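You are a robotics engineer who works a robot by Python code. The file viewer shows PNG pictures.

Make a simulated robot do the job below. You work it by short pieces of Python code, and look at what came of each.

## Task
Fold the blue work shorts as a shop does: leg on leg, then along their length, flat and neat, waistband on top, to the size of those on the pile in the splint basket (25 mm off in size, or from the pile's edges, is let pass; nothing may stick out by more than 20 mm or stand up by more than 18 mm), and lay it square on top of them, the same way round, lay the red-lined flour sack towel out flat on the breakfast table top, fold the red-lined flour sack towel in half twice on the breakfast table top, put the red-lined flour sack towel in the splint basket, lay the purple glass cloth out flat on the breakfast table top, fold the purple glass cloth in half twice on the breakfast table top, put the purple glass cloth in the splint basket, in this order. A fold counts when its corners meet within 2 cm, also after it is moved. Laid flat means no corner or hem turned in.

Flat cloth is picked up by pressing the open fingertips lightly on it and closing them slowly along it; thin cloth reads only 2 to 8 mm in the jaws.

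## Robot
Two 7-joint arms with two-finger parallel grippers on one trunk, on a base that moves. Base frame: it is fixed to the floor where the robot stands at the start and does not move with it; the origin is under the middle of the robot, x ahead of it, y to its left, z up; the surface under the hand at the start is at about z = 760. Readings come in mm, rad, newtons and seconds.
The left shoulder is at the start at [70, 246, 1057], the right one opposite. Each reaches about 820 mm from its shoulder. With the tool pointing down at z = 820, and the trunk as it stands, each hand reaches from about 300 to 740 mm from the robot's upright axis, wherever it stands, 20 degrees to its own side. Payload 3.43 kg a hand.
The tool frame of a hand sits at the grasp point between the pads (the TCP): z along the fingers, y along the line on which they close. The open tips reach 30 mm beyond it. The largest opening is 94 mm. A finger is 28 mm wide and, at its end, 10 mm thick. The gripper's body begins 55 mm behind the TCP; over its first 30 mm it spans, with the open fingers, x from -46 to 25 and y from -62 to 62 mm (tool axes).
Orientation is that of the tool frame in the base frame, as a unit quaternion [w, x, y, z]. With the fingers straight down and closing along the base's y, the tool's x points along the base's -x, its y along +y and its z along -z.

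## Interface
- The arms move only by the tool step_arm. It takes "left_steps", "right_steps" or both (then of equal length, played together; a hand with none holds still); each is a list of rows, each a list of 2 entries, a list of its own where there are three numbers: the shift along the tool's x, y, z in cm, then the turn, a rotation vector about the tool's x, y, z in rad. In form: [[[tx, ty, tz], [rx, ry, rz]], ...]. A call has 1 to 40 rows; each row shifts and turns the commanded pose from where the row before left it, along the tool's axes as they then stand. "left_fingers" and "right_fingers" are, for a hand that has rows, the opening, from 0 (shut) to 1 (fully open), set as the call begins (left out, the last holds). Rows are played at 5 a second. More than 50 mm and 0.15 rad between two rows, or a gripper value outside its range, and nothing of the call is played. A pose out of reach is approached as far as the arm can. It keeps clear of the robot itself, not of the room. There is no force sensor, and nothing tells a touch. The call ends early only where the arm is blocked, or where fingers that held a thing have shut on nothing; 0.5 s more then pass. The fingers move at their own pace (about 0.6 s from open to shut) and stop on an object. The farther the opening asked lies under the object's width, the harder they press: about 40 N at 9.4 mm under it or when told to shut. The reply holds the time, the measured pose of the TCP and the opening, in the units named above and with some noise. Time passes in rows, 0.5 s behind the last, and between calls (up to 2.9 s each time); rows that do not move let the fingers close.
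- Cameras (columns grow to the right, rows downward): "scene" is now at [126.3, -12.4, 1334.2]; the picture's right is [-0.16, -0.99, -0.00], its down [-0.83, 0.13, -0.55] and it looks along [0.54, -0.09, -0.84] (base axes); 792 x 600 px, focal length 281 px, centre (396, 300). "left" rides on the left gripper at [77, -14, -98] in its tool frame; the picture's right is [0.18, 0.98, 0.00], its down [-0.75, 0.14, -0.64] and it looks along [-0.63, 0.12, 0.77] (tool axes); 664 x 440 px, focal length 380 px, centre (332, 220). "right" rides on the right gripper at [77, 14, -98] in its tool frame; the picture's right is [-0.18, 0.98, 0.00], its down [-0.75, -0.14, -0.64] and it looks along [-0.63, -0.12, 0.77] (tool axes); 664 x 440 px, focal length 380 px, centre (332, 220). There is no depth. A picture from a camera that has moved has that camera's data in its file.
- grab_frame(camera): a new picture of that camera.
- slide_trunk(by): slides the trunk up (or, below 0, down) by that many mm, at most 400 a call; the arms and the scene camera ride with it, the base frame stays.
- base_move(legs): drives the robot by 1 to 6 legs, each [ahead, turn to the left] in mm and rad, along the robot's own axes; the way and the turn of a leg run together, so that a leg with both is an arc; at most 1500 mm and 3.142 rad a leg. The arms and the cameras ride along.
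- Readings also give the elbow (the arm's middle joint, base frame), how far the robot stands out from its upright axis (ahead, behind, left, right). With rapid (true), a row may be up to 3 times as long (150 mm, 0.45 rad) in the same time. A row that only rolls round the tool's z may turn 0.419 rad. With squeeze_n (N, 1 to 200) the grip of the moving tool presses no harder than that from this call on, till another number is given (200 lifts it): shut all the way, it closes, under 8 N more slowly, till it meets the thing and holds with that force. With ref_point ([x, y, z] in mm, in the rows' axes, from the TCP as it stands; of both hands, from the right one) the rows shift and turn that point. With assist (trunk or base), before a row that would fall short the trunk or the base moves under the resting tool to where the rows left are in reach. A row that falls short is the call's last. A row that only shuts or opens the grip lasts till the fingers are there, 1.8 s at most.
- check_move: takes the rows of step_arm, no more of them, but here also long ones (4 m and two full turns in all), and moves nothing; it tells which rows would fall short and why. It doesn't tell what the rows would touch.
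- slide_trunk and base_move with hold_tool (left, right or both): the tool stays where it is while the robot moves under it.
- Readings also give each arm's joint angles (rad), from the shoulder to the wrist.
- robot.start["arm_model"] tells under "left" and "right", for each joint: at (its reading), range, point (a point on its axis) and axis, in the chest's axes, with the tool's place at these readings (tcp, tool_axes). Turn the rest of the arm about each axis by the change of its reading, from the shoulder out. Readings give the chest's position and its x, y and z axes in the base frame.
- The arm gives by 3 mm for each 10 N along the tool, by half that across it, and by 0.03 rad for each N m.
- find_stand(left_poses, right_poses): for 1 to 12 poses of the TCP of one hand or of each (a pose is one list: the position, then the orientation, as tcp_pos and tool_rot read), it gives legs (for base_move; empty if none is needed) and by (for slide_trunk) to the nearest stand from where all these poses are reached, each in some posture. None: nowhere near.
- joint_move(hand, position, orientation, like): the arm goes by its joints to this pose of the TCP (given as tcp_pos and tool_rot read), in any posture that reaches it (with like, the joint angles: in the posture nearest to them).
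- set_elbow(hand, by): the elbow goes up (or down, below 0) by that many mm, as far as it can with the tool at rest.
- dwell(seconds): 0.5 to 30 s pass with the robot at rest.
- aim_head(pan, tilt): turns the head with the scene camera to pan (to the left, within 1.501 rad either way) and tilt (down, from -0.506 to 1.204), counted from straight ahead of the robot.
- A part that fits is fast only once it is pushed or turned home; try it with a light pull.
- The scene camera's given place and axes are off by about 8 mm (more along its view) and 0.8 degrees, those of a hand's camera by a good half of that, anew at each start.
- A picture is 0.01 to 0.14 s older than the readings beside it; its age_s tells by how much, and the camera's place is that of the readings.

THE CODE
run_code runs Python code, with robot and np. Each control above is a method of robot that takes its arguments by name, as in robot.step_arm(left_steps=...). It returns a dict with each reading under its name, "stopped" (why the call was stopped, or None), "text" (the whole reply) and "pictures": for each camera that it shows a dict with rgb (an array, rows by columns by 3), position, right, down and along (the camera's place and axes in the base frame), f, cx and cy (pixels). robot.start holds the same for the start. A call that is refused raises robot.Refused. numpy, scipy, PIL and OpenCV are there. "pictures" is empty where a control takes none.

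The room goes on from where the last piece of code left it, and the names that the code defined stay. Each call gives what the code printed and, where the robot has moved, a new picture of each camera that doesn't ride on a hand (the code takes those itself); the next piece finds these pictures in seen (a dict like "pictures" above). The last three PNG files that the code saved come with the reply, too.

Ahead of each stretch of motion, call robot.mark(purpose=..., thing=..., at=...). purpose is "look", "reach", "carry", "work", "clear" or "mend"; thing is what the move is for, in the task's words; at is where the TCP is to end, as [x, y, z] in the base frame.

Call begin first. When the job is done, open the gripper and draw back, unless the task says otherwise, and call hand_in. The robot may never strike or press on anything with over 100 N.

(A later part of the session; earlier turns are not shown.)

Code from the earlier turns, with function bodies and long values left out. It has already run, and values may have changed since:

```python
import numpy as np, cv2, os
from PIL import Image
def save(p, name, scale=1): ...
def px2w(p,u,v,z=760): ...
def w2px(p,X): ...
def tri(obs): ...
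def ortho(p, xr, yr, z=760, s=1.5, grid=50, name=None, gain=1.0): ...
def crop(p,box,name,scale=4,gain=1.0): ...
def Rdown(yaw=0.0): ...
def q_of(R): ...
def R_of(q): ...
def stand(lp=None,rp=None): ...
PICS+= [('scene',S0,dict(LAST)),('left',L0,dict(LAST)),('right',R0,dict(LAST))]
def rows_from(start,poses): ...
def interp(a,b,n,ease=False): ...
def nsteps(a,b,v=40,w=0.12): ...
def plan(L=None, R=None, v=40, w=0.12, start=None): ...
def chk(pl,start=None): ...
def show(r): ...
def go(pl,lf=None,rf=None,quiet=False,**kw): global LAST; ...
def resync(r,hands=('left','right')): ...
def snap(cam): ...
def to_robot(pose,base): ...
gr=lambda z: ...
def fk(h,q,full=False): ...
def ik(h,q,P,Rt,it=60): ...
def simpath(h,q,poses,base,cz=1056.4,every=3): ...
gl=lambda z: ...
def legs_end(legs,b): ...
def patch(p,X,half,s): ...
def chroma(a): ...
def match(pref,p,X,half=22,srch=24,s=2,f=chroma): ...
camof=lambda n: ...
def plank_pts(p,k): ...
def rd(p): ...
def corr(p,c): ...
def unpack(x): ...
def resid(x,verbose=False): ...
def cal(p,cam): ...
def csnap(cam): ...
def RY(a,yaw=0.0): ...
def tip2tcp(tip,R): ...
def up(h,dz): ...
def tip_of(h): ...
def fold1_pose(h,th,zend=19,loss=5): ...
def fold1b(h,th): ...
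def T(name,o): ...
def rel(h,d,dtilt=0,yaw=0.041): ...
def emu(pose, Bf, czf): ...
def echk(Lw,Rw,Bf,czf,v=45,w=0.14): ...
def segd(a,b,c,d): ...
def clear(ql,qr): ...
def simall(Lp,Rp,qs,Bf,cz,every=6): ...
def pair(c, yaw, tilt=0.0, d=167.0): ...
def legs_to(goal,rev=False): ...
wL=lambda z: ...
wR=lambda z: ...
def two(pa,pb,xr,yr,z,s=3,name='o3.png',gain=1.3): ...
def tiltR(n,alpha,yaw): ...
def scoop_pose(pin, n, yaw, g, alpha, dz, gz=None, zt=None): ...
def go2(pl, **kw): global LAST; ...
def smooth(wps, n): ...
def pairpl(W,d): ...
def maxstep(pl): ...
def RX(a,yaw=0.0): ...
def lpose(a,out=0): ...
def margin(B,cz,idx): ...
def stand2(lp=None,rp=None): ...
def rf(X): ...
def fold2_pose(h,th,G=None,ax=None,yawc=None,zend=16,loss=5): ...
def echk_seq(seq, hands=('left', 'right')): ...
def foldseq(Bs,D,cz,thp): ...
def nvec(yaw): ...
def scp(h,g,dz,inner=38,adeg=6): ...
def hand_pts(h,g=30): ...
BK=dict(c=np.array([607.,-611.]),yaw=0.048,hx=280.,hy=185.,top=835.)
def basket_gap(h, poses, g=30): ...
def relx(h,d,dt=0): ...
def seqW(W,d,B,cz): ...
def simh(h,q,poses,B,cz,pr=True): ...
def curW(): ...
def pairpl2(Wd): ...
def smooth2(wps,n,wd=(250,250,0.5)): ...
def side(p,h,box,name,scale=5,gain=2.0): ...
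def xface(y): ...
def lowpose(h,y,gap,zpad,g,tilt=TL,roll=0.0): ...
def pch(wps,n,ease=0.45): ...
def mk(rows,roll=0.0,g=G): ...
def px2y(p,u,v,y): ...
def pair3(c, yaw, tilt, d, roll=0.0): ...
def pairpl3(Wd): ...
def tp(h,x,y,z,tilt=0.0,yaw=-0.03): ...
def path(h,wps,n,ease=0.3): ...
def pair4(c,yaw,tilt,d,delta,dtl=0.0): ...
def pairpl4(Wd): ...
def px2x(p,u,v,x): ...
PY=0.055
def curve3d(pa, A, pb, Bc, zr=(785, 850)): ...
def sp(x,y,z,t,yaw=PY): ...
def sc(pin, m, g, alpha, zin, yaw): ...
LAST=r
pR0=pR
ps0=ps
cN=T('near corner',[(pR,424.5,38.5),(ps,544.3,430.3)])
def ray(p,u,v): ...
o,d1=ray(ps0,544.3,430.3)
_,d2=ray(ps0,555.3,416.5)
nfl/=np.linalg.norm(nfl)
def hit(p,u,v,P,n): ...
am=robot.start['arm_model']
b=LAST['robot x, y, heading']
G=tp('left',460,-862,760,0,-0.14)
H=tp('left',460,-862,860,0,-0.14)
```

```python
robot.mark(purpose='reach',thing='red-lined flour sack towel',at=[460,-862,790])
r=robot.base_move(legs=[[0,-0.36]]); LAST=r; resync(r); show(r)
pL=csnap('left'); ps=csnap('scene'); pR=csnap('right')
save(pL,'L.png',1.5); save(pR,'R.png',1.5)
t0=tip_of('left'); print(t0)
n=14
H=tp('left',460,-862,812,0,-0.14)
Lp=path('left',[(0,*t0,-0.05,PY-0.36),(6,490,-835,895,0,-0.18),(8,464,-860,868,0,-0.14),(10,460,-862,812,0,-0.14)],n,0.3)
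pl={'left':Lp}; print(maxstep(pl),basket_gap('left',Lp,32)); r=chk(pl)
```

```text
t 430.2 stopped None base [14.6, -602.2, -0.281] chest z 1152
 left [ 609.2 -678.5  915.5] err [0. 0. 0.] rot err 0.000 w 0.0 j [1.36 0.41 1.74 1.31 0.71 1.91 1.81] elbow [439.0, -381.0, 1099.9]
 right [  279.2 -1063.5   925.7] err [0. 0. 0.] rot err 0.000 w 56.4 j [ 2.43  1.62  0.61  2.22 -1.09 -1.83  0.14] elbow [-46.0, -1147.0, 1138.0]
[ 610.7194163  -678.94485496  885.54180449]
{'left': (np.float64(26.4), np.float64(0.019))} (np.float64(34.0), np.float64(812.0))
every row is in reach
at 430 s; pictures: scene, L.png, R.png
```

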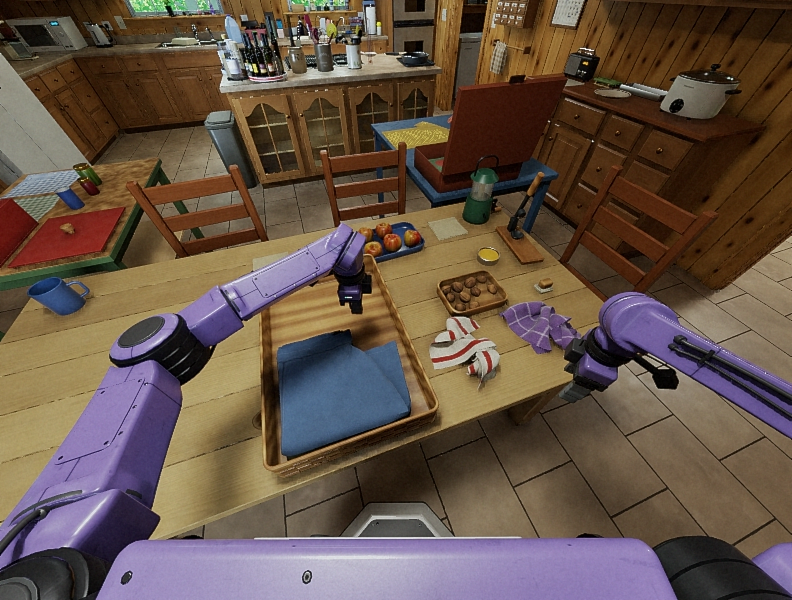

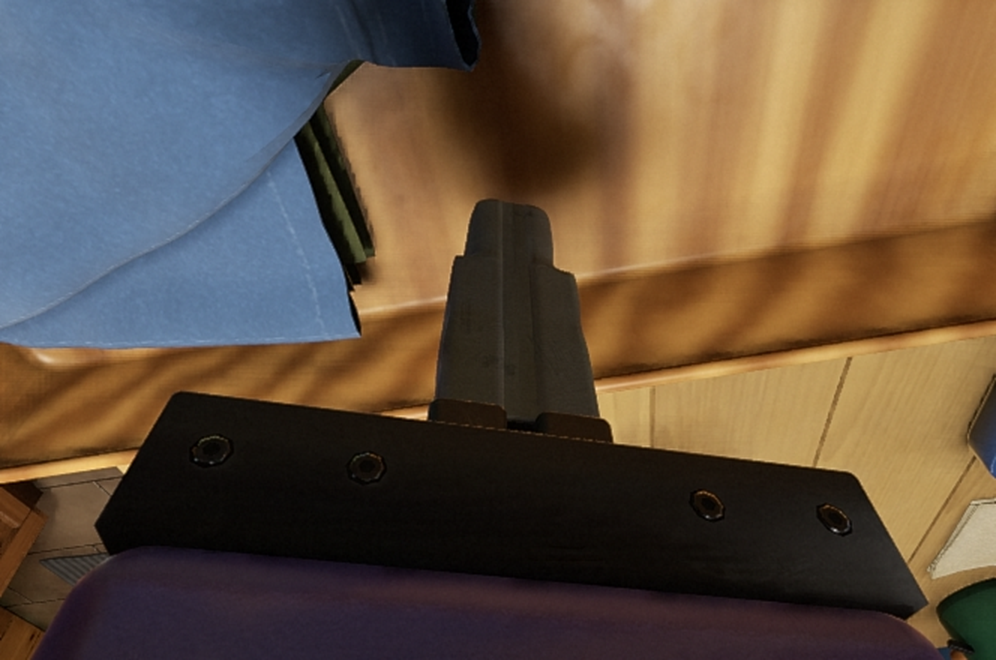

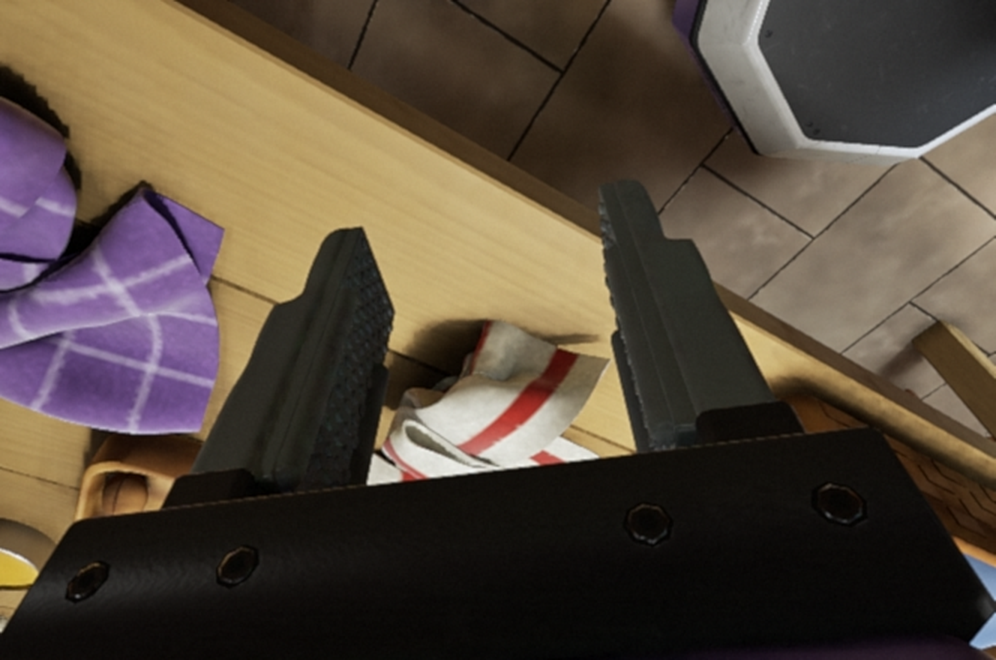

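```python
pR1=pR; ps1=ps; pL1=pL
crop(pR1,(240,195,430,330),'R.png',6,1.2)
crop(pL1,(200,0,340,70),'L.png',6,2.2)
crop(ps1,(420,305,510,400),'S.png',9,1.2)
```

```text
at 430 s; pictures: R.png, L.png, S.png
```

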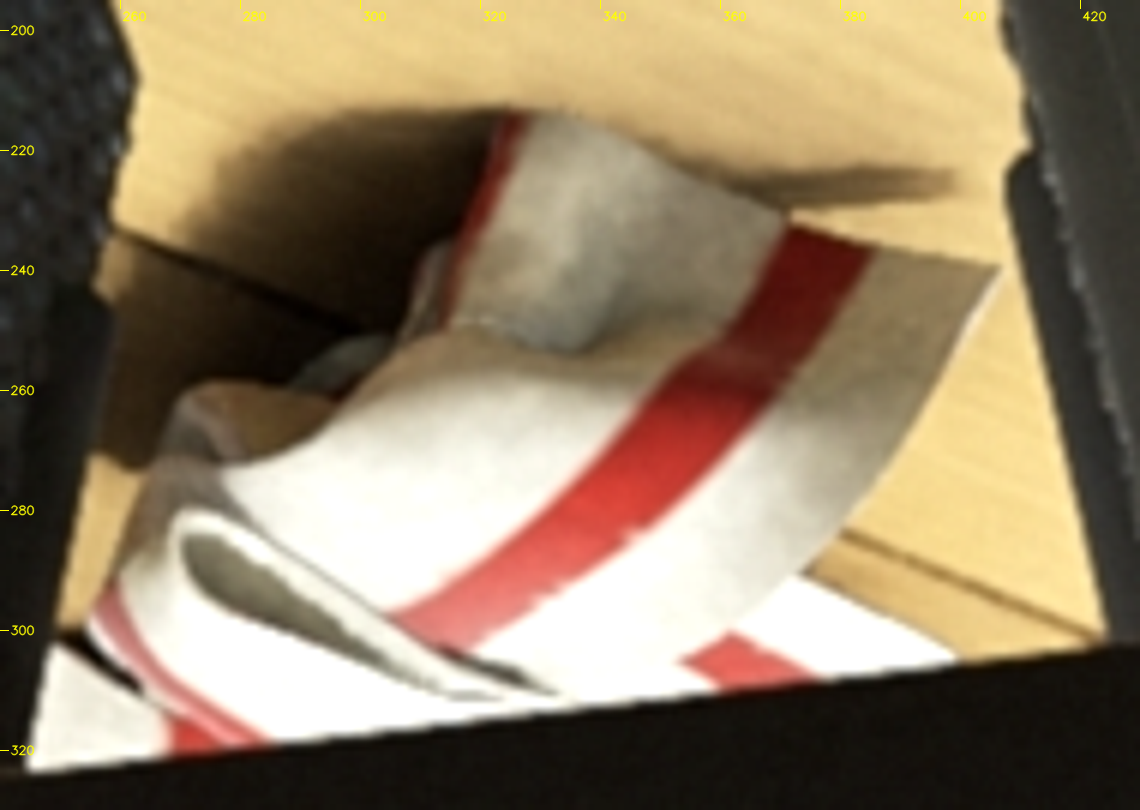

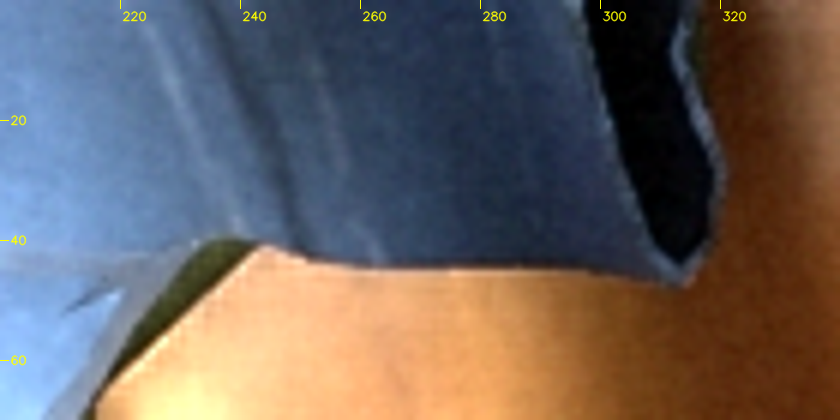

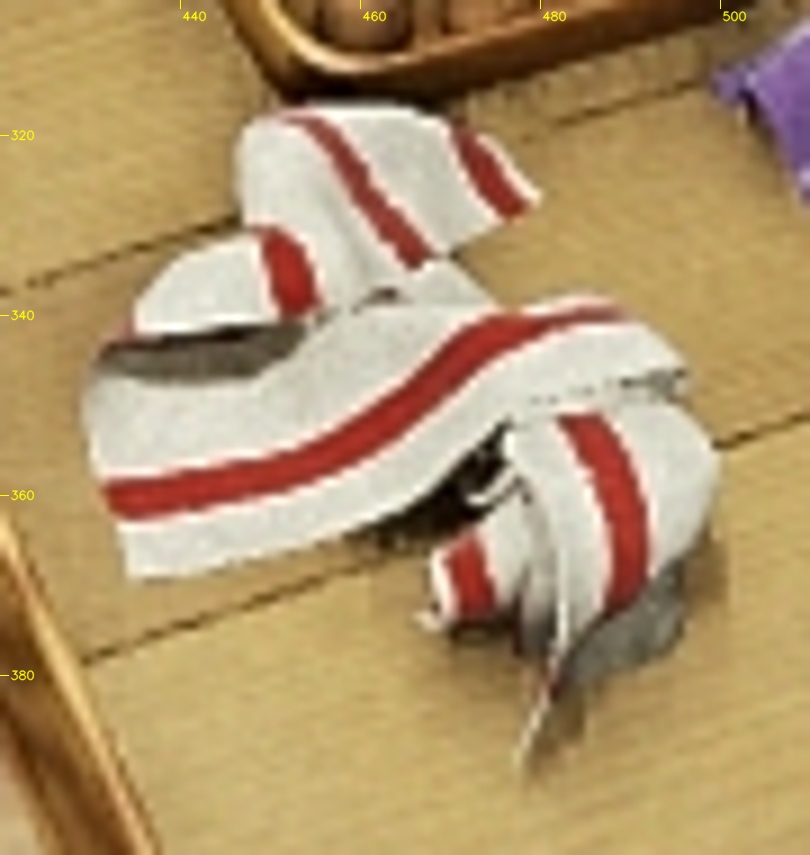

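```python
T('waist corner',[(pL1,313,47),(ps1,350.5,329.5)])
print([ (z,np.round(px2w(pL1,313,47,z)).tolist()) for z in (810,815,820)])
N0=T('N',[(pR0,424.5,38.5),(pR1,407.3,239.3),(ps0,544.3,430.3)])
sa=T('stripe a',[(pR0,393,29),(pR1,386,237)])
sb=T('stripe b',[(pR0,377,17),(pR1,371.5,231.5)])
T('Lc',[(pR0,367,186),(ps1,434.3,369.3),(ps0,500,392.8)])
T('nick',[(pR0,333,42),(pR1,345,284)])
def closest(pa,u,v,pb,poly):
    o,d=ray(pa,u,v); best=None
    P=np.array(poly,float); S=np.vstack([np.linspace(P[i],P[i+1],40) for i in range(len(P)-1)])
    for z in np.arange(750,850,0.5):
        X=px2w(pa,u,v,z); e=np.linalg.norm(S-w2px(pb,X)[0],axis=1).min()
        if best is None or e<best[0]: best=(e,X)
    return np.round(best[1],1),round(best[0],1)
poly=[(407,239),(400,252),(390,269),(380,284),(372,292),(355,303),(345,312)]
for uv in [(410,46),(400,52),(380,61.5),(360,71),(330,88)]: print(uv,closest(pR0,*uv,pR1,poly))
print(np.round(px2w(pR1,330,213.5,758)))
```

```text
Traceback (most recent call last):
  File "code174", line 1, in <module>
    T('waist corner',[(pL1,313,47),(ps1,350.5,329.5)])
    ~^^^^^^^^^^^^^^^^^^^^^^^^^^^^^^^^^^^^^^^^^^^^^^^^^
  File "code23", line 3, in T
    X,res=tri(o); print(name,np.round(X,1),np.round(res,1)); return X
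          ~~~^^^
  File "code2", line 15, in tri
    d=ray(p,u,v);M=np.eye(3)-np.outer(d,d);A+=M;b+=M@np.array(p['position'])
                   ~~~~~~~~~^~~~~~~~~~~~~~
ValueError: operands could not be broadcast together with shapes (3,3) (6,6)
at 430 s; pictures: none, as the robot has not moved
```

```python
def ray(p,u,v):
    d=np.asarray(p['along'])+(u-p['cx'])/p['f']*np.asarray(p['right'])+(v-p['cy'])/p['f']*np.asarray(p['down'])
    return d/np.linalg.norm(d)
def hit(p,u,v,P,n):
    o=np.asarray(p['position'],float); d=ray(p,u,v); return o+d*((P-o)@n)/(d@n)
T('check left corner',[(pR0,367,186),(ps0,500,392.8)])
T('waist corner',[(pL1,313,47),(ps1,350.5,329.5)])
print([ (z,np.round(px2w(pL1,313,47,z)).tolist()) for z in (810,815,820)])
N0=T('N',[(pR0,424.5,38.5),(pR1,407.3,239.3),(ps0,544.3,430.3)])
sa=T('stripe a',[(pR0,393,29),(pR1,386,237)])
sb=T('stripe b',[(pR0,377,17),(pR1,371.5,231.5)])
T('Lc',[(pR0,367,186),(ps1,434.3,369.3),(ps0,500,392.8)])
T('nick',[(pR0,333,42),(pR1,345,284)])
def on_poly(pa,u,v,pb,poly,zr=(750,850)):
    best=None
    P=np.array(poly,float); S=np.vstack([np.linspace(P[i],P[i+1],40) for i in range(len(P)-1)])
    for z in np.arange(zr[0],zr[1],0.5):
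        X=px2w(pa,u,v,z); e=np.linalg.norm(S-w2px(pb,X)[0],axis=1).min()
        if best is None or e<best[0]: best=(e,X)
    return np.round(best[1],1),round(best[0],1)
poly=[(407,239),(400,252),(390,269),(380,284),(372,292),(355,303),(345,312)]
for uv in [(410,46),(400,52),(380,61.5),(360,71),(330,88)]: print(uv,on_poly(pR0,*uv,pR1,poly))
print(np.round(px2w(pR1,330,213.5,758)))
```

```text
check left corner [ 456.8 -844.8  759.1] [0.3 0.3]
waist corner [ 606.3 -650.   820.8] [0.1 0.1]
[(810, [606.0, -653.0, 810.0]), (815, [606.0, -652.0, 815.0]), (820, [606.0, -650.0, 820.0])]
N [ 366.6 -924.7  774.3] [0.3 0.5 0.7]
stripe a [ 379.  -937.7  767.1] [0.3 0.3]
stripe b [ 384.  -948.5  761.9] [0.6 0.6]
Lc [ 456.8 -844.9  759.2] [0.3 0.1 0.3]
nick [ 405.6 -964.2  815.4] [0.7 0.7]
(410, 46) (array([ 375.3, -931.3,  791. ]), np.float64(0.1))
(400, 52) (array([ 381.1, -935.3,  801.5]), np.float64(0.1))
(380, 61.5) (array([ 391.1, -942.4,  817. ]), np.float64(0.0))
(360, 71) (array([ 401.4, -945.6,  821. ]), np.float64(0.2))
(330, 88) (array([ 419.2, -947.1,  819.5]), np.float64(0.1))
[ 390. -990.  758.]
at 430 s; pictures: none, as the robot has not moved
```

```python
t0=tip_of('left'); n=10
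Lp=path('left',[(0,*t0,-0.05,PY-0.36),(4.5,588,-648,838,0,-0.08),(7.5,593,-646,811,0,0),(9.5,598,-646,802,0,0),(10.5,599,-646,798.8,0,0)],n,0.2)
pl={'left':Lp}; ms=maxstep(pl); print(ms,basket_gap('left',Lp,0)); r=chk(pl)
if 'every row' in r['text'] and ms['left'][1]<0.149:
    robot.mark(purpose='work',thing='blue work shorts',at=[599,-646,829])
    r=go2(pl)
    pL=csnap('left'); crop(pL,(200,40,480,260),'L.png',4,2.5)
```

```text
{'left': (np.float64(15.3), np.float64(0.057))} (np.float64(102.9), np.float64(798.8))
every row is in reach
t 432.6 stopped None base [14.5, -602.2, -0.281] chest z 1152
 left [ 597.8 -646.9  831.9] err [-1.2 -0.9  3.1] rot err 0.002 w 0.0 j [1.18 0.46 1.77 1.31 0.66 1.82 2.11] elbow [426.0, -362.0, 1055.0]
 right [  278.  -1063.8   926. ] err [-1.2 -0.3  0.3] rot err 0.003 w 56.4 j [ 2.43  1.62  0.61  2.22 -1.09 -1.83  0.14] elbow [-46.0, -1147.0, 1138.0]
at 433 s; pictures: scene, L.png
```

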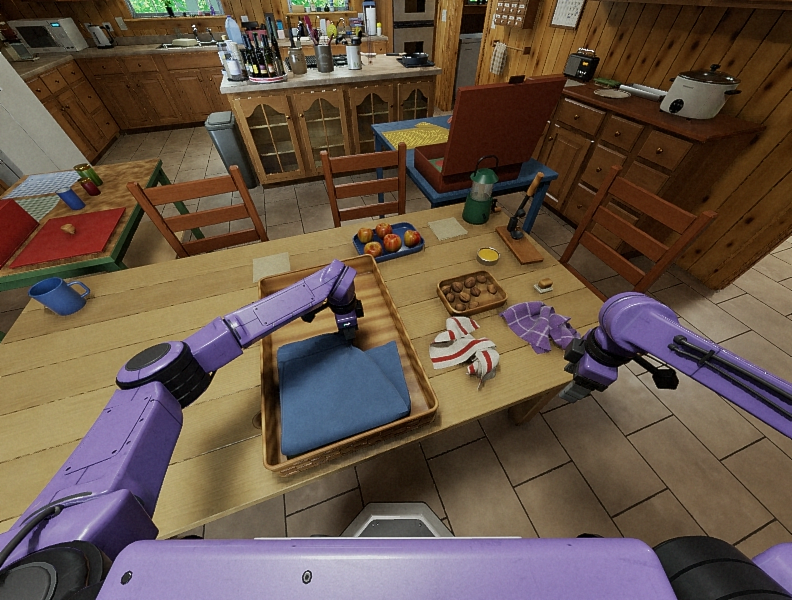

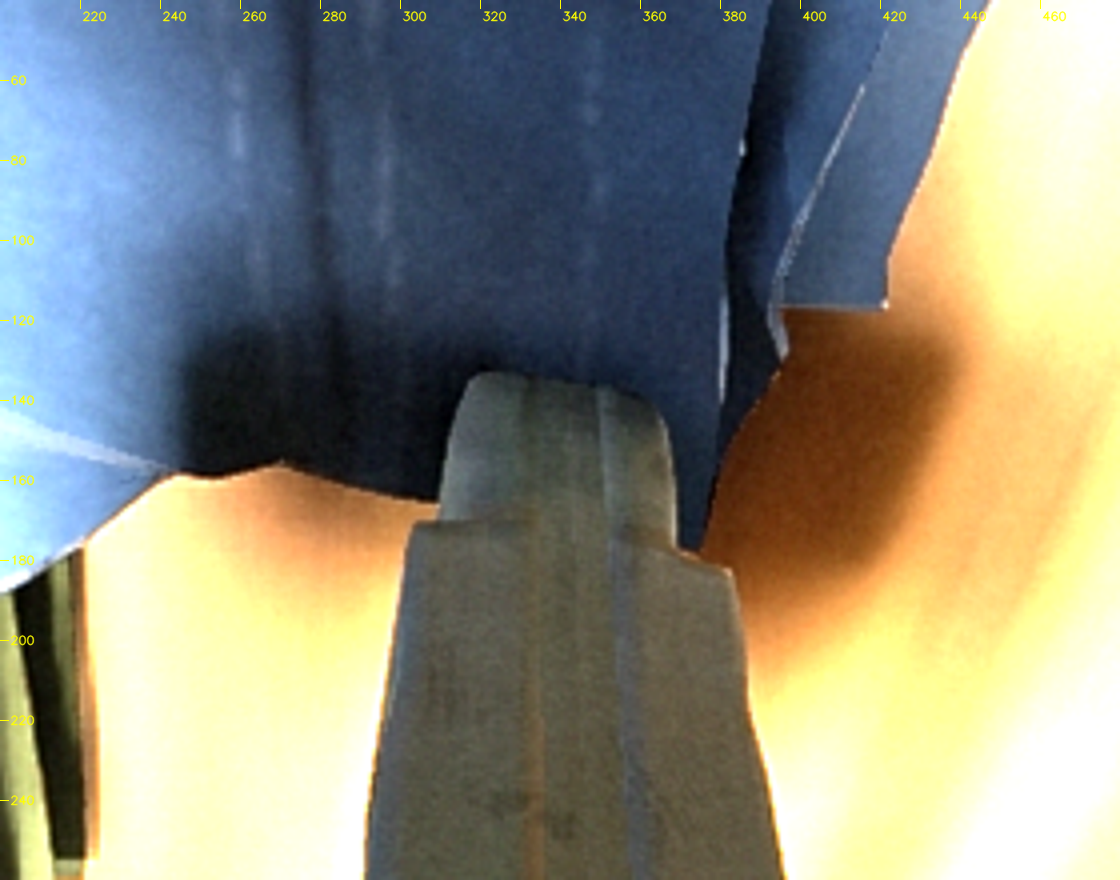

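```python
print('under corner',[np.round(px2w(pL,421,116,z)).tolist() for z in (797,802,807)],[np.round(px2w(pL,447,40,z)).tolist() for z in (797,802)])
pLp=pL
r=robot.dwell(seconds=8); LAST=r
n=6
Lp=path('left',[(0,599,-646,798.8,0,0),(2,599,-647,820,0,0),(6,565,-690,882,0,-0.06)],n,0.3)
pl={'left':Lp}; ms=maxstep(pl); print(ms); r=chk(pl)
if 'every row' in r['text'] and ms['left'][1]<0.149:
    robot.mark(purpose='clear',thing='blue work shorts',at=[565,-690,912])
    r=go2(pl)
    pL=csnap('left'); ps=csnap('scene'); crop(pL,(260,0,480,140),'L.png',5,2.0); crop(ps,(310,315,370,360),'S.png',14,1.6)
```

```text
under corner [[626.0, -621.0, 797.0], [625.0, -619.0, 802.0], [623.0, -617.0, 807.0]] [[626.0, -593.0, 797.0], [624.0, -592.0, 802.0]]
{'left': (np.float64(25.2), np.float64(0.02))}
every row is in reach
t 442.2 stopped None base [14.6, -602.2, -0.281] chest z 1152
 left [ 564.7 -690.5  912.3] err [-0.3 -0.5  0.3] rot err 0.003 w 0.0 j [1.33 0.41 1.75 1.43 0.69 1.98 2.13] elbow [438.0, -379.0, 1092.0]
 right [  278.9 -1064.3   925.5] err [-0.3 -0.8 -0.2] rot err 0.003 w 56.4 j [ 2.43  1.62  0.61  2.22 -1.09 -1.83  0.14] elbow [-46.0, -1147.0, 1138.0]
at 442 s; pictures: scene, L.png, S.png
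```

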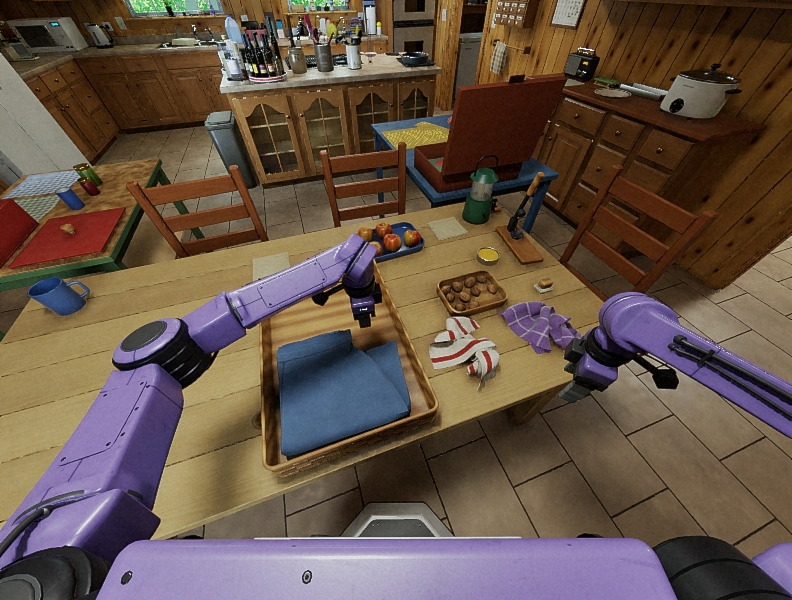

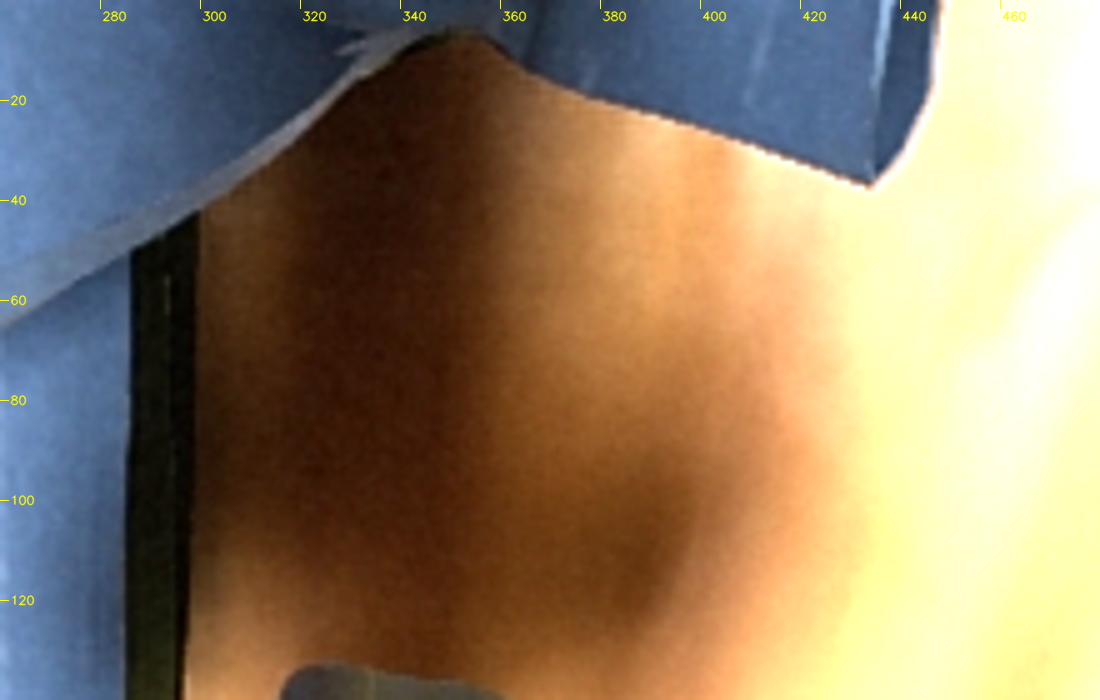

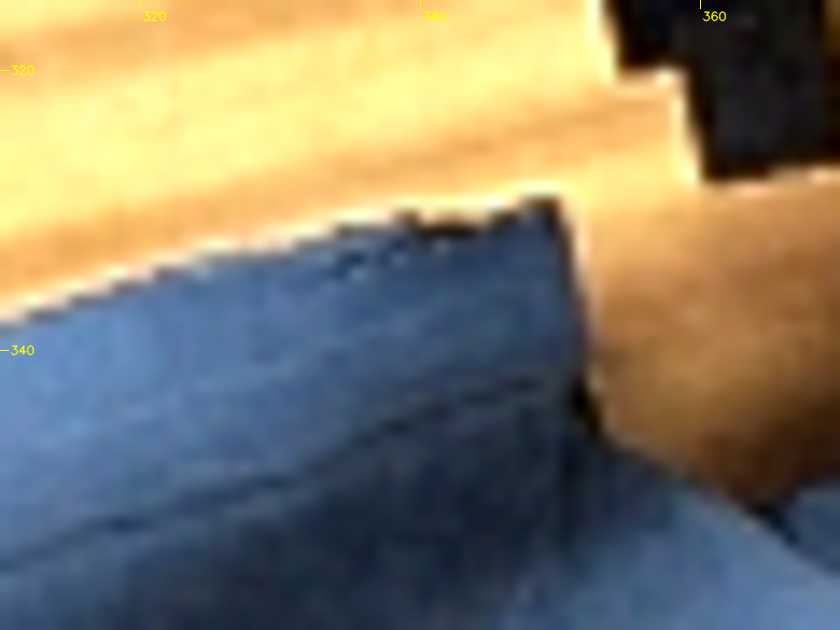

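```python
T('waist corner',[(pL,434.5,37.5),(ps,349.8,329.2)])
print([ (z,np.round(px2w(pL,434.5,37.5,z),1).tolist()) for z in (805,810,815,820)])
print([ (z,np.round(px2w(ps,349.8,329.2,z),1).tolist()) for z in (805,810,815,820)])
```

```text
waist corner [ 606.4 -649.6  823.3] [0.7 0.7]
[(805, [611.9, -654.4, 805.0]), (810, [610.5, -653.3, 810.0]), (815, [609.1, -652.2, 815.0]), (820, [607.7, -651.0, 820.0])]
[(805, [619.4, -648.9, 805.0]), (810, [615.7, -649.0, 810.0]), (815, [612.0, -649.0, 815.0]), (820, [608.3, -649.0, 820.0])]
at 442 s; pictures: none, as the robot has not moved
```

```python
print(len(PICS),type(PICS[-1]))
def desc(i):
    e=PICS[i]; p=e if isinstance(e,dict) else [x for x in e if isinstance(x,dict)][0]
    return p
for i in range(len(PICS)):
    p=desc(i); pos=np.array(p['position'])
    if p['f']>300:
        uv,zz=w2px(p,np.array([605,-650,796.]))
        if zz>0 and zz<420 and 10<uv[0]<654 and 10<uv[1]<300: print(i,np.round(pos),np.round(uv),round(float(zz)),[x for x in PICS[i] if not isinstance(x,dict)] if not isinstance(PICS[i],dict) else '')
```

```text
222 <class 'tuple'>
151 [ 352. -801.  938.] [ 88. 175.] 274 ['right']
153 [ 327. -394. 1032.] [491. 288.] 406 ['left']
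154 [ 351. -804. 1027.] [ 97. 167.] 318 ['right']
157 [ 594. -711.  931.] [325. 116.] 143 ['right']
159 [ 583. -711.  931.] [298. 118.] 144 ['right']
161 [ 354. -425.  999.] [517. 293.] 348 ['left']
162 [ 596. -720.  999.] [372.  67.] 198 ['right']
164 [ 561. -521.  930.] [316. 244.] 191 ['left']
166 [ 546. -522.  930.] [345. 245.] 194 ['left']
170 [ 414. -790. 1014.] [ 52. 222.] 259 ['right']
172 [ 571. -697.  892.] [189. 118.] 102 ['right']
175 [ 569. -697.  893.] [190. 124.] 103 ['right']
176 [ 555. -698.  894.] [210. 167.] 114 ['right']
179 [ 554. -699.  894.] [211. 168.] 114 ['right']
180 [ 365. -513. 1008.] [598. 230.] 285 ['left']
182 [ 554. -698.  894.] [211. 168.] 114 ['right']
183 [ 420. -424. 1089.] [453. 232.] 394 ['left']
185 [ 536. -563. 1014.] [530.  20.] 197 ['left']
186 [ 554. -699.  894.] [211. 167.] 114 ['right']
187 [ 538. -544.  939.] [561.  96.] 157 ['left']
188 [ 521. -532.  936.] [602. 102.] 159 ['left']
189 [ 554. -699.  894.] [211. 168.] 114 ['right']
190 [ 554. -698.  894.] [211. 168.] 114 ['right']
194 [ 554. -395. 1000.] [306. 298.] 323 ['left']
195 [ 576. -719. 1001.] [296.  77.] 204 ['right']
197 [ 554. -395. 1000.] [306. 298.] 323 ['left']
198 [ 576. -719. 1001.] [296.  77.] 204 ['right']
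201 [ 586. -709.  932.] [302. 112.] 143 ['right']
203 [ 574. -395. 1014.] [282. 283.] 329 ['left']
204 [ 616. -759. 1019.] [372. 122.] 240 ['right']
206 [ 591. -703.  932.] [313.  96.] 139 ['right']
208 [ 566. -844. 1014.] [315. 234.] 294 ['right']
209 [ 574. -394. 1013.] [283. 284.] 329 ['left']
212 [ 462. -878. 1034.] [207. 259.] 340 ['right']
213 [ 574. -394. 1013.] [283. 284.] 329 ['left']
216 [ 614. -599. 1013.] [306.  27.] 198 ['left']
219 [ 584. -570.  930.] [347. 166.] 156 ['left']
220 [ 554. -612. 1011.] [420.  15.] 193 ['left']
at 442 s; pictures: none, as the robot has not moved
```

```python
def P_(i): return cal(PICS[i][1],PICS[i][0])
def sheet(ids,xr,yr,z,s,name,gain=3.0):
    ims=[]
    for i in ids:
        ortho(P_(i),xr,yr,z=z,s=s,grid=10 if s>=6 else 25,name='t.png',gain=gain); a=np.array(Image.open('t.png')); cv2.putText(a,str(i),(5,a.shape[0]-8),0,0.7,(0,255,255),2); ims.append(a)
    os.remove('t.png')
    rows=[np.hstack(ims[k:k+3]) for k in range(0,len(ims),3)]
    Image.fromarray(np.vstack(rows)).save(name)
sheet([157,162,172,182,190,206],(570,640),(-680,-610),794.5,7,'o.png')
```

```text
at 442 s; pictures: o.png
```

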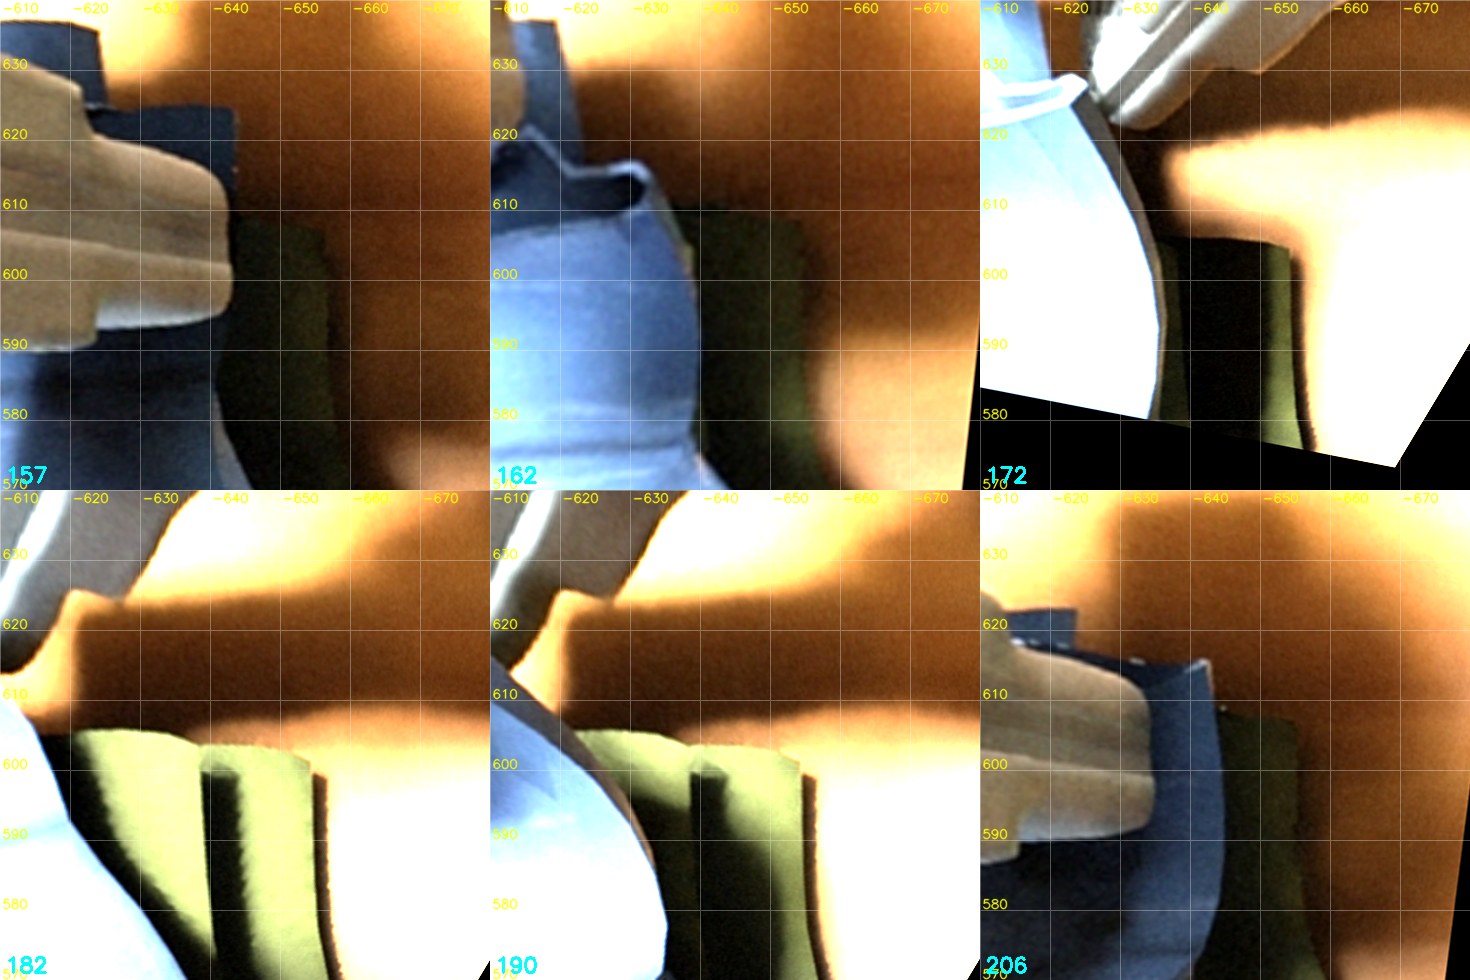

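```python
def ob(xp,y,zp,t,g=32,yaw=0.04):
    return (xp-g/2*np.cos(t),y,zp+g/2*np.sin(t),t,yaw)
n=12
W=[(0,565,-690,882,0,-0.06),(4.5,*ob(597,-641,838,0.12)),(7,*ob(600,-638,816,0.17)),(9,*ob(604.5,-638,804,0.2)),(10.5,*ob(606.5,-638,799,0.2)),(12,*ob(607.5,-638,795,0.21))]
Lp=path('left',W,n,0.2)
pl={'left':Lp}; ms=maxstep(pl); print(ms); r=chk({'left':Lp+[tp('left',*ob(607.5,-638,789,0.39))]})
if 'every row' in r['text'] and ms['left'][1]<0.149:
    robot.mark(purpose='work',thing='blue work shorts',at=[598,-638,828])
    r=go2(pl,lf=32/94)
    pL=csnap('left'); crop(pL,(200,20,500,240),'L.png',4,2.5)
```

```text
{'left': (np.float64(16.7), np.float64(0.039))}
every row is in reach
t 445.0 stopped None base [14.6, -602.3, -0.281] chest z 1152
 left [ 598.3 -638.8  831.3] err [ 0.2 -1.1  3.6] rot err 0.003 w 32.0 j [1.22 0.41 1.76 1.12 0.82 1.92 1.96] elbow [429.0, -378.0, 1061.0]
 right [  278.3 -1064.2   925.6] err [-0.9 -0.7 -0.1] rot err 0.003 w 56.4 j [ 2.43  1.62  0.61  2.22 -1.09 -1.83  0.14] elbow [-46.0, -1147.0, 1138.0]
at 445 s; pictures: scene, L.png
```

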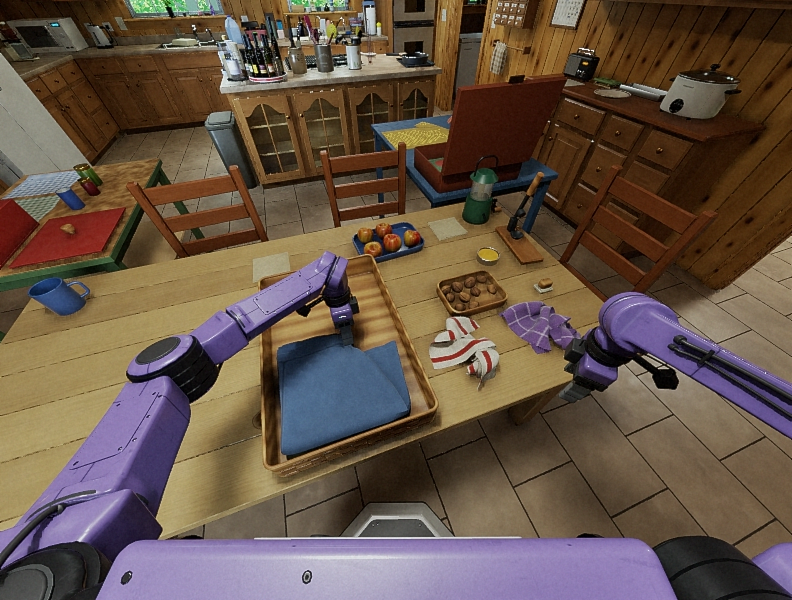

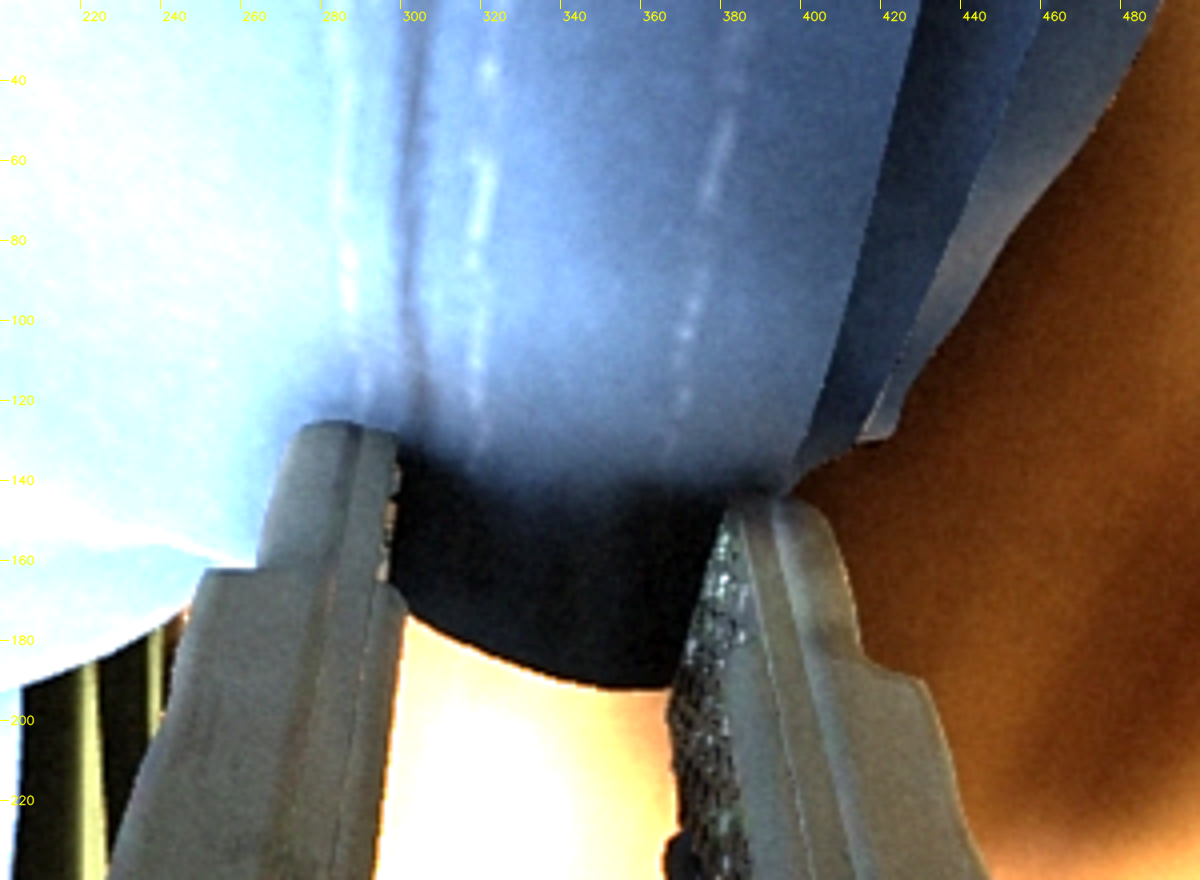

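```python
for uv in [(302,174),(320,184),(340,191),(355,193),(366,193)]:
    print(uv,np.round(px2y(pL,*uv,-648),1),np.round(px2y(pL,*uv,-652),1))
for uv in [(400,136),(380,146),(298,128),(415,130),(424,129),(430,20)]:
    print(uv,np.round(px2w(pL,*uv,798),1))
crop(pL,(280,110,420,210),'L.png',8,6)
```

```text
(302, 174) [ 578.8 -648.   799.8] [ 577.9 -652.   793.8]
(320, 184) [ 587.7 -648.   802.9] [ 587.2 -652.   797.1]
(340, 191) [ 596.6 -648.   803.4] [ 596.5 -652.   797.6]
(355, 193) [ 602.9 -648.   801.5] [ 603.1 -652.   795.7]
(366, 193) [ 607.5 -648.   799. ] [ 607.8 -652.   793.1]
(400, 136) [ 612.5 -619.1  798. ]
(380, 146) [ 606.5 -625.6  798. ]
(298, 128) [ 573.2 -628.7  798. ]
(415, 130) [ 617. -615.  798.]
(424, 129) [ 620.  -613.6  798. ]
(430, 20) [ 608.4 -578.9  798. ]
at 445 s; pictures: L.png
```

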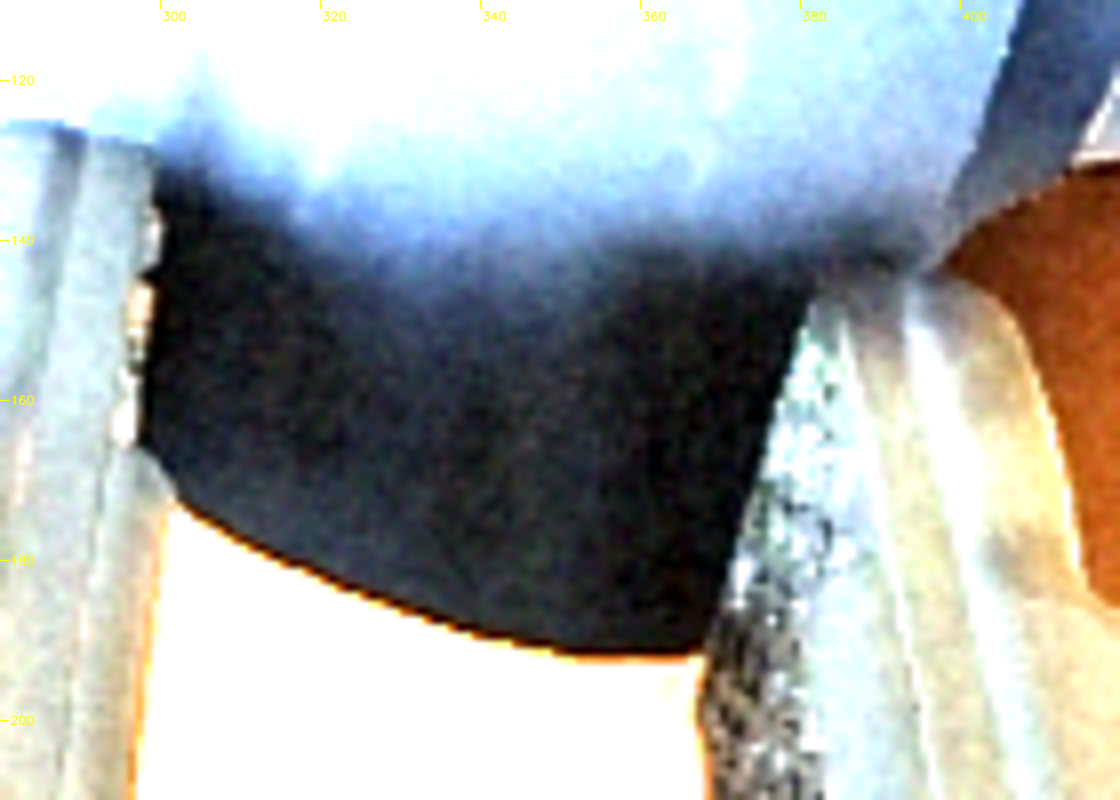

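```python
r=robot.dwell(seconds=4); LAST=r
n=7
W=[(0,*ob(607.5,-638,795,0.21)),(2.2,*ob(609,-639,820,0.19)),(7,570,-680,882,0,-0.06)]
Lp=path('left',W,n,0.3)
pl={'left':Lp}; ms=maxstep(pl); print(ms); r=chk(pl)
if 'every row' in r['text'] and ms['left'][1]<0.149:
    robot.mark(purpose='clear',thing='blue work shorts',at=[570,-680,912])
    r=go2(pl)
    pL=csnap('left'); ps=csnap('scene'); crop(pL,(260,0,480,140),'L.png',5,2.0); crop(ps,(310,315,370,360),'S.png',14,1.6)
```

```text
{'left': (np.float64(19.1), np.float64(0.058))}
every row is in reach
t 450.9 stopped None base [14.6, -602.2, -0.281] chest z 1151
 left [ 570.1 -680.7  912.1] err [ 0.1 -0.7  0.1] rot err 0.003 w 32.0 j [1.33 0.44 1.76 1.43 0.69 1.99 2.1 ] elbow [437.0, -372.0, 1091.0]
 right [  278.8 -1064.3   925.5] err [-0.4 -0.8 -0.2] rot err 0.003 w 56.4 j [ 2.43  1.62  0.61  2.22 -1.09 -1.83  0.14] elbow [-46.0, -1146.9, 1137.0]
at 451 s; pictures: scene, L.png, S.png
```

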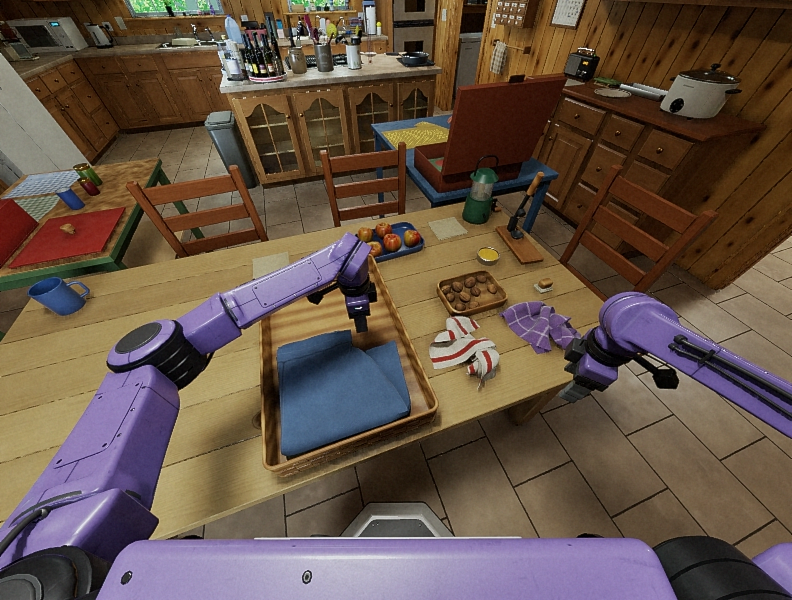

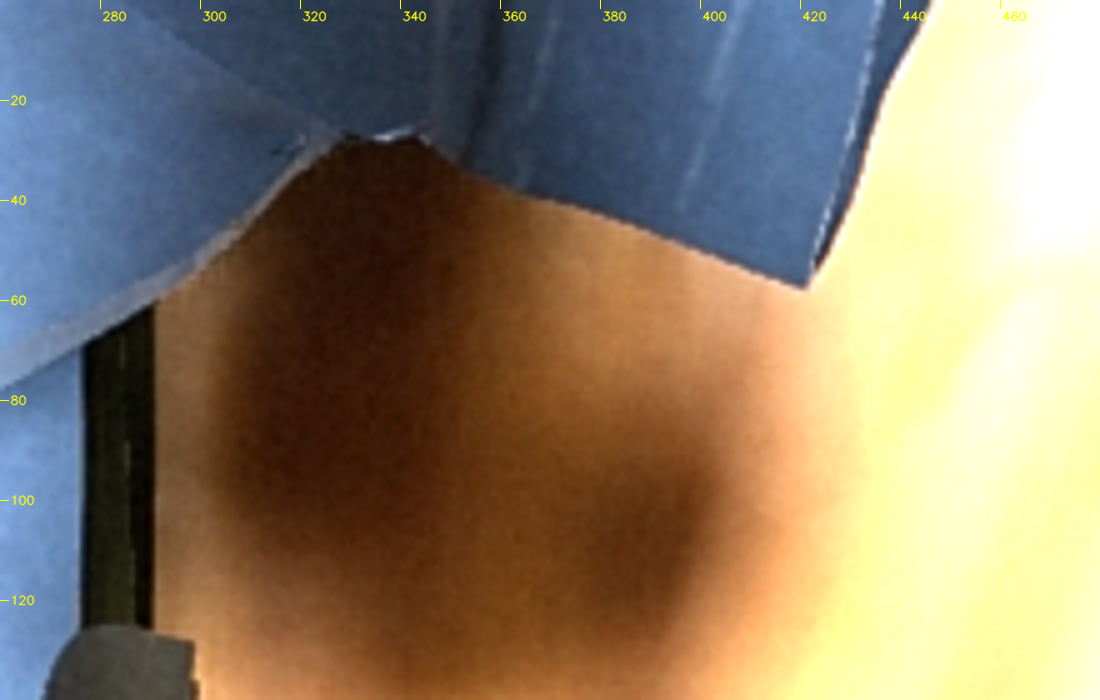

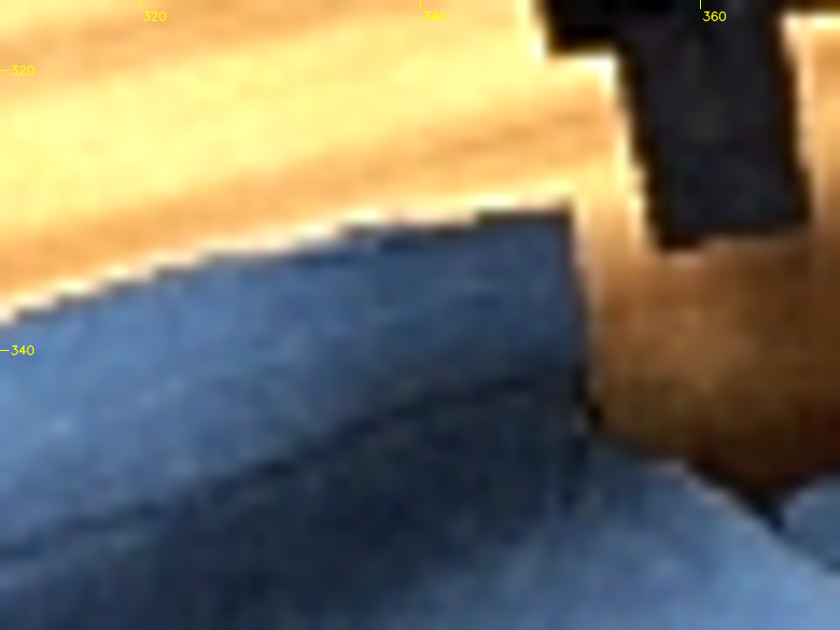

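```python
T('waist corner',[(pL,421.3,58),(ps,350.8,329.8)])
print([ (z,np.round(px2w(pL,421.3,58,z),1).tolist()) for z in (805,810,815,820)])
print([ (z,np.round(px2w(ps,350.8,329.8,z),1).tolist()) for z in (805,810,815,820)])
for uv in [(352,33),(380,42.5),(400,50),(421,58)]: print(uv,np.round(px2y(pL,*uv,-650),1),np.round(px2y(pL,*uv,-653),1))
# average several scene frames for a finer edge
fr=[np.asarray(csnap('scene')['rgb']).astype(float) for _ in range(5)]
pa=dict(ps); pa['rgb']=np.mean(fr,0); crop(pa,(330,322,362,350),'S.png',30,1.6)
```

```text
waist corner [ 609.7 -651.9  814.7] [0.9 0.9]
[(805, [612.7, -655.4, 805.0]), (810, [611.4, -654.0, 810.0]), (815, [610.1, -652.6, 815.0]), (820, [608.9, -651.3, 820.0])]
[(805, [616.3, -651.2, 805.0]), (810, [612.6, -651.2, 810.0]), (815, [608.9, -651.2, 815.0]), (820, [605.2, -651.2, 820.0])]
(352, 33) [ 575. -650.  796.] [ 576.  -653.   783.4]
(380, 42.5) [ 589.1 -650.   807.1] [ 590.9 -653.   795.2]
(400, 50) [ 598.4 -650.   815.8] [ 600.7 -653.   804.4]
(421, 58) [ 607.5 -650.   824.6] [ 610.3 -653.   813.7]
at 451 s; pictures: S.png
```

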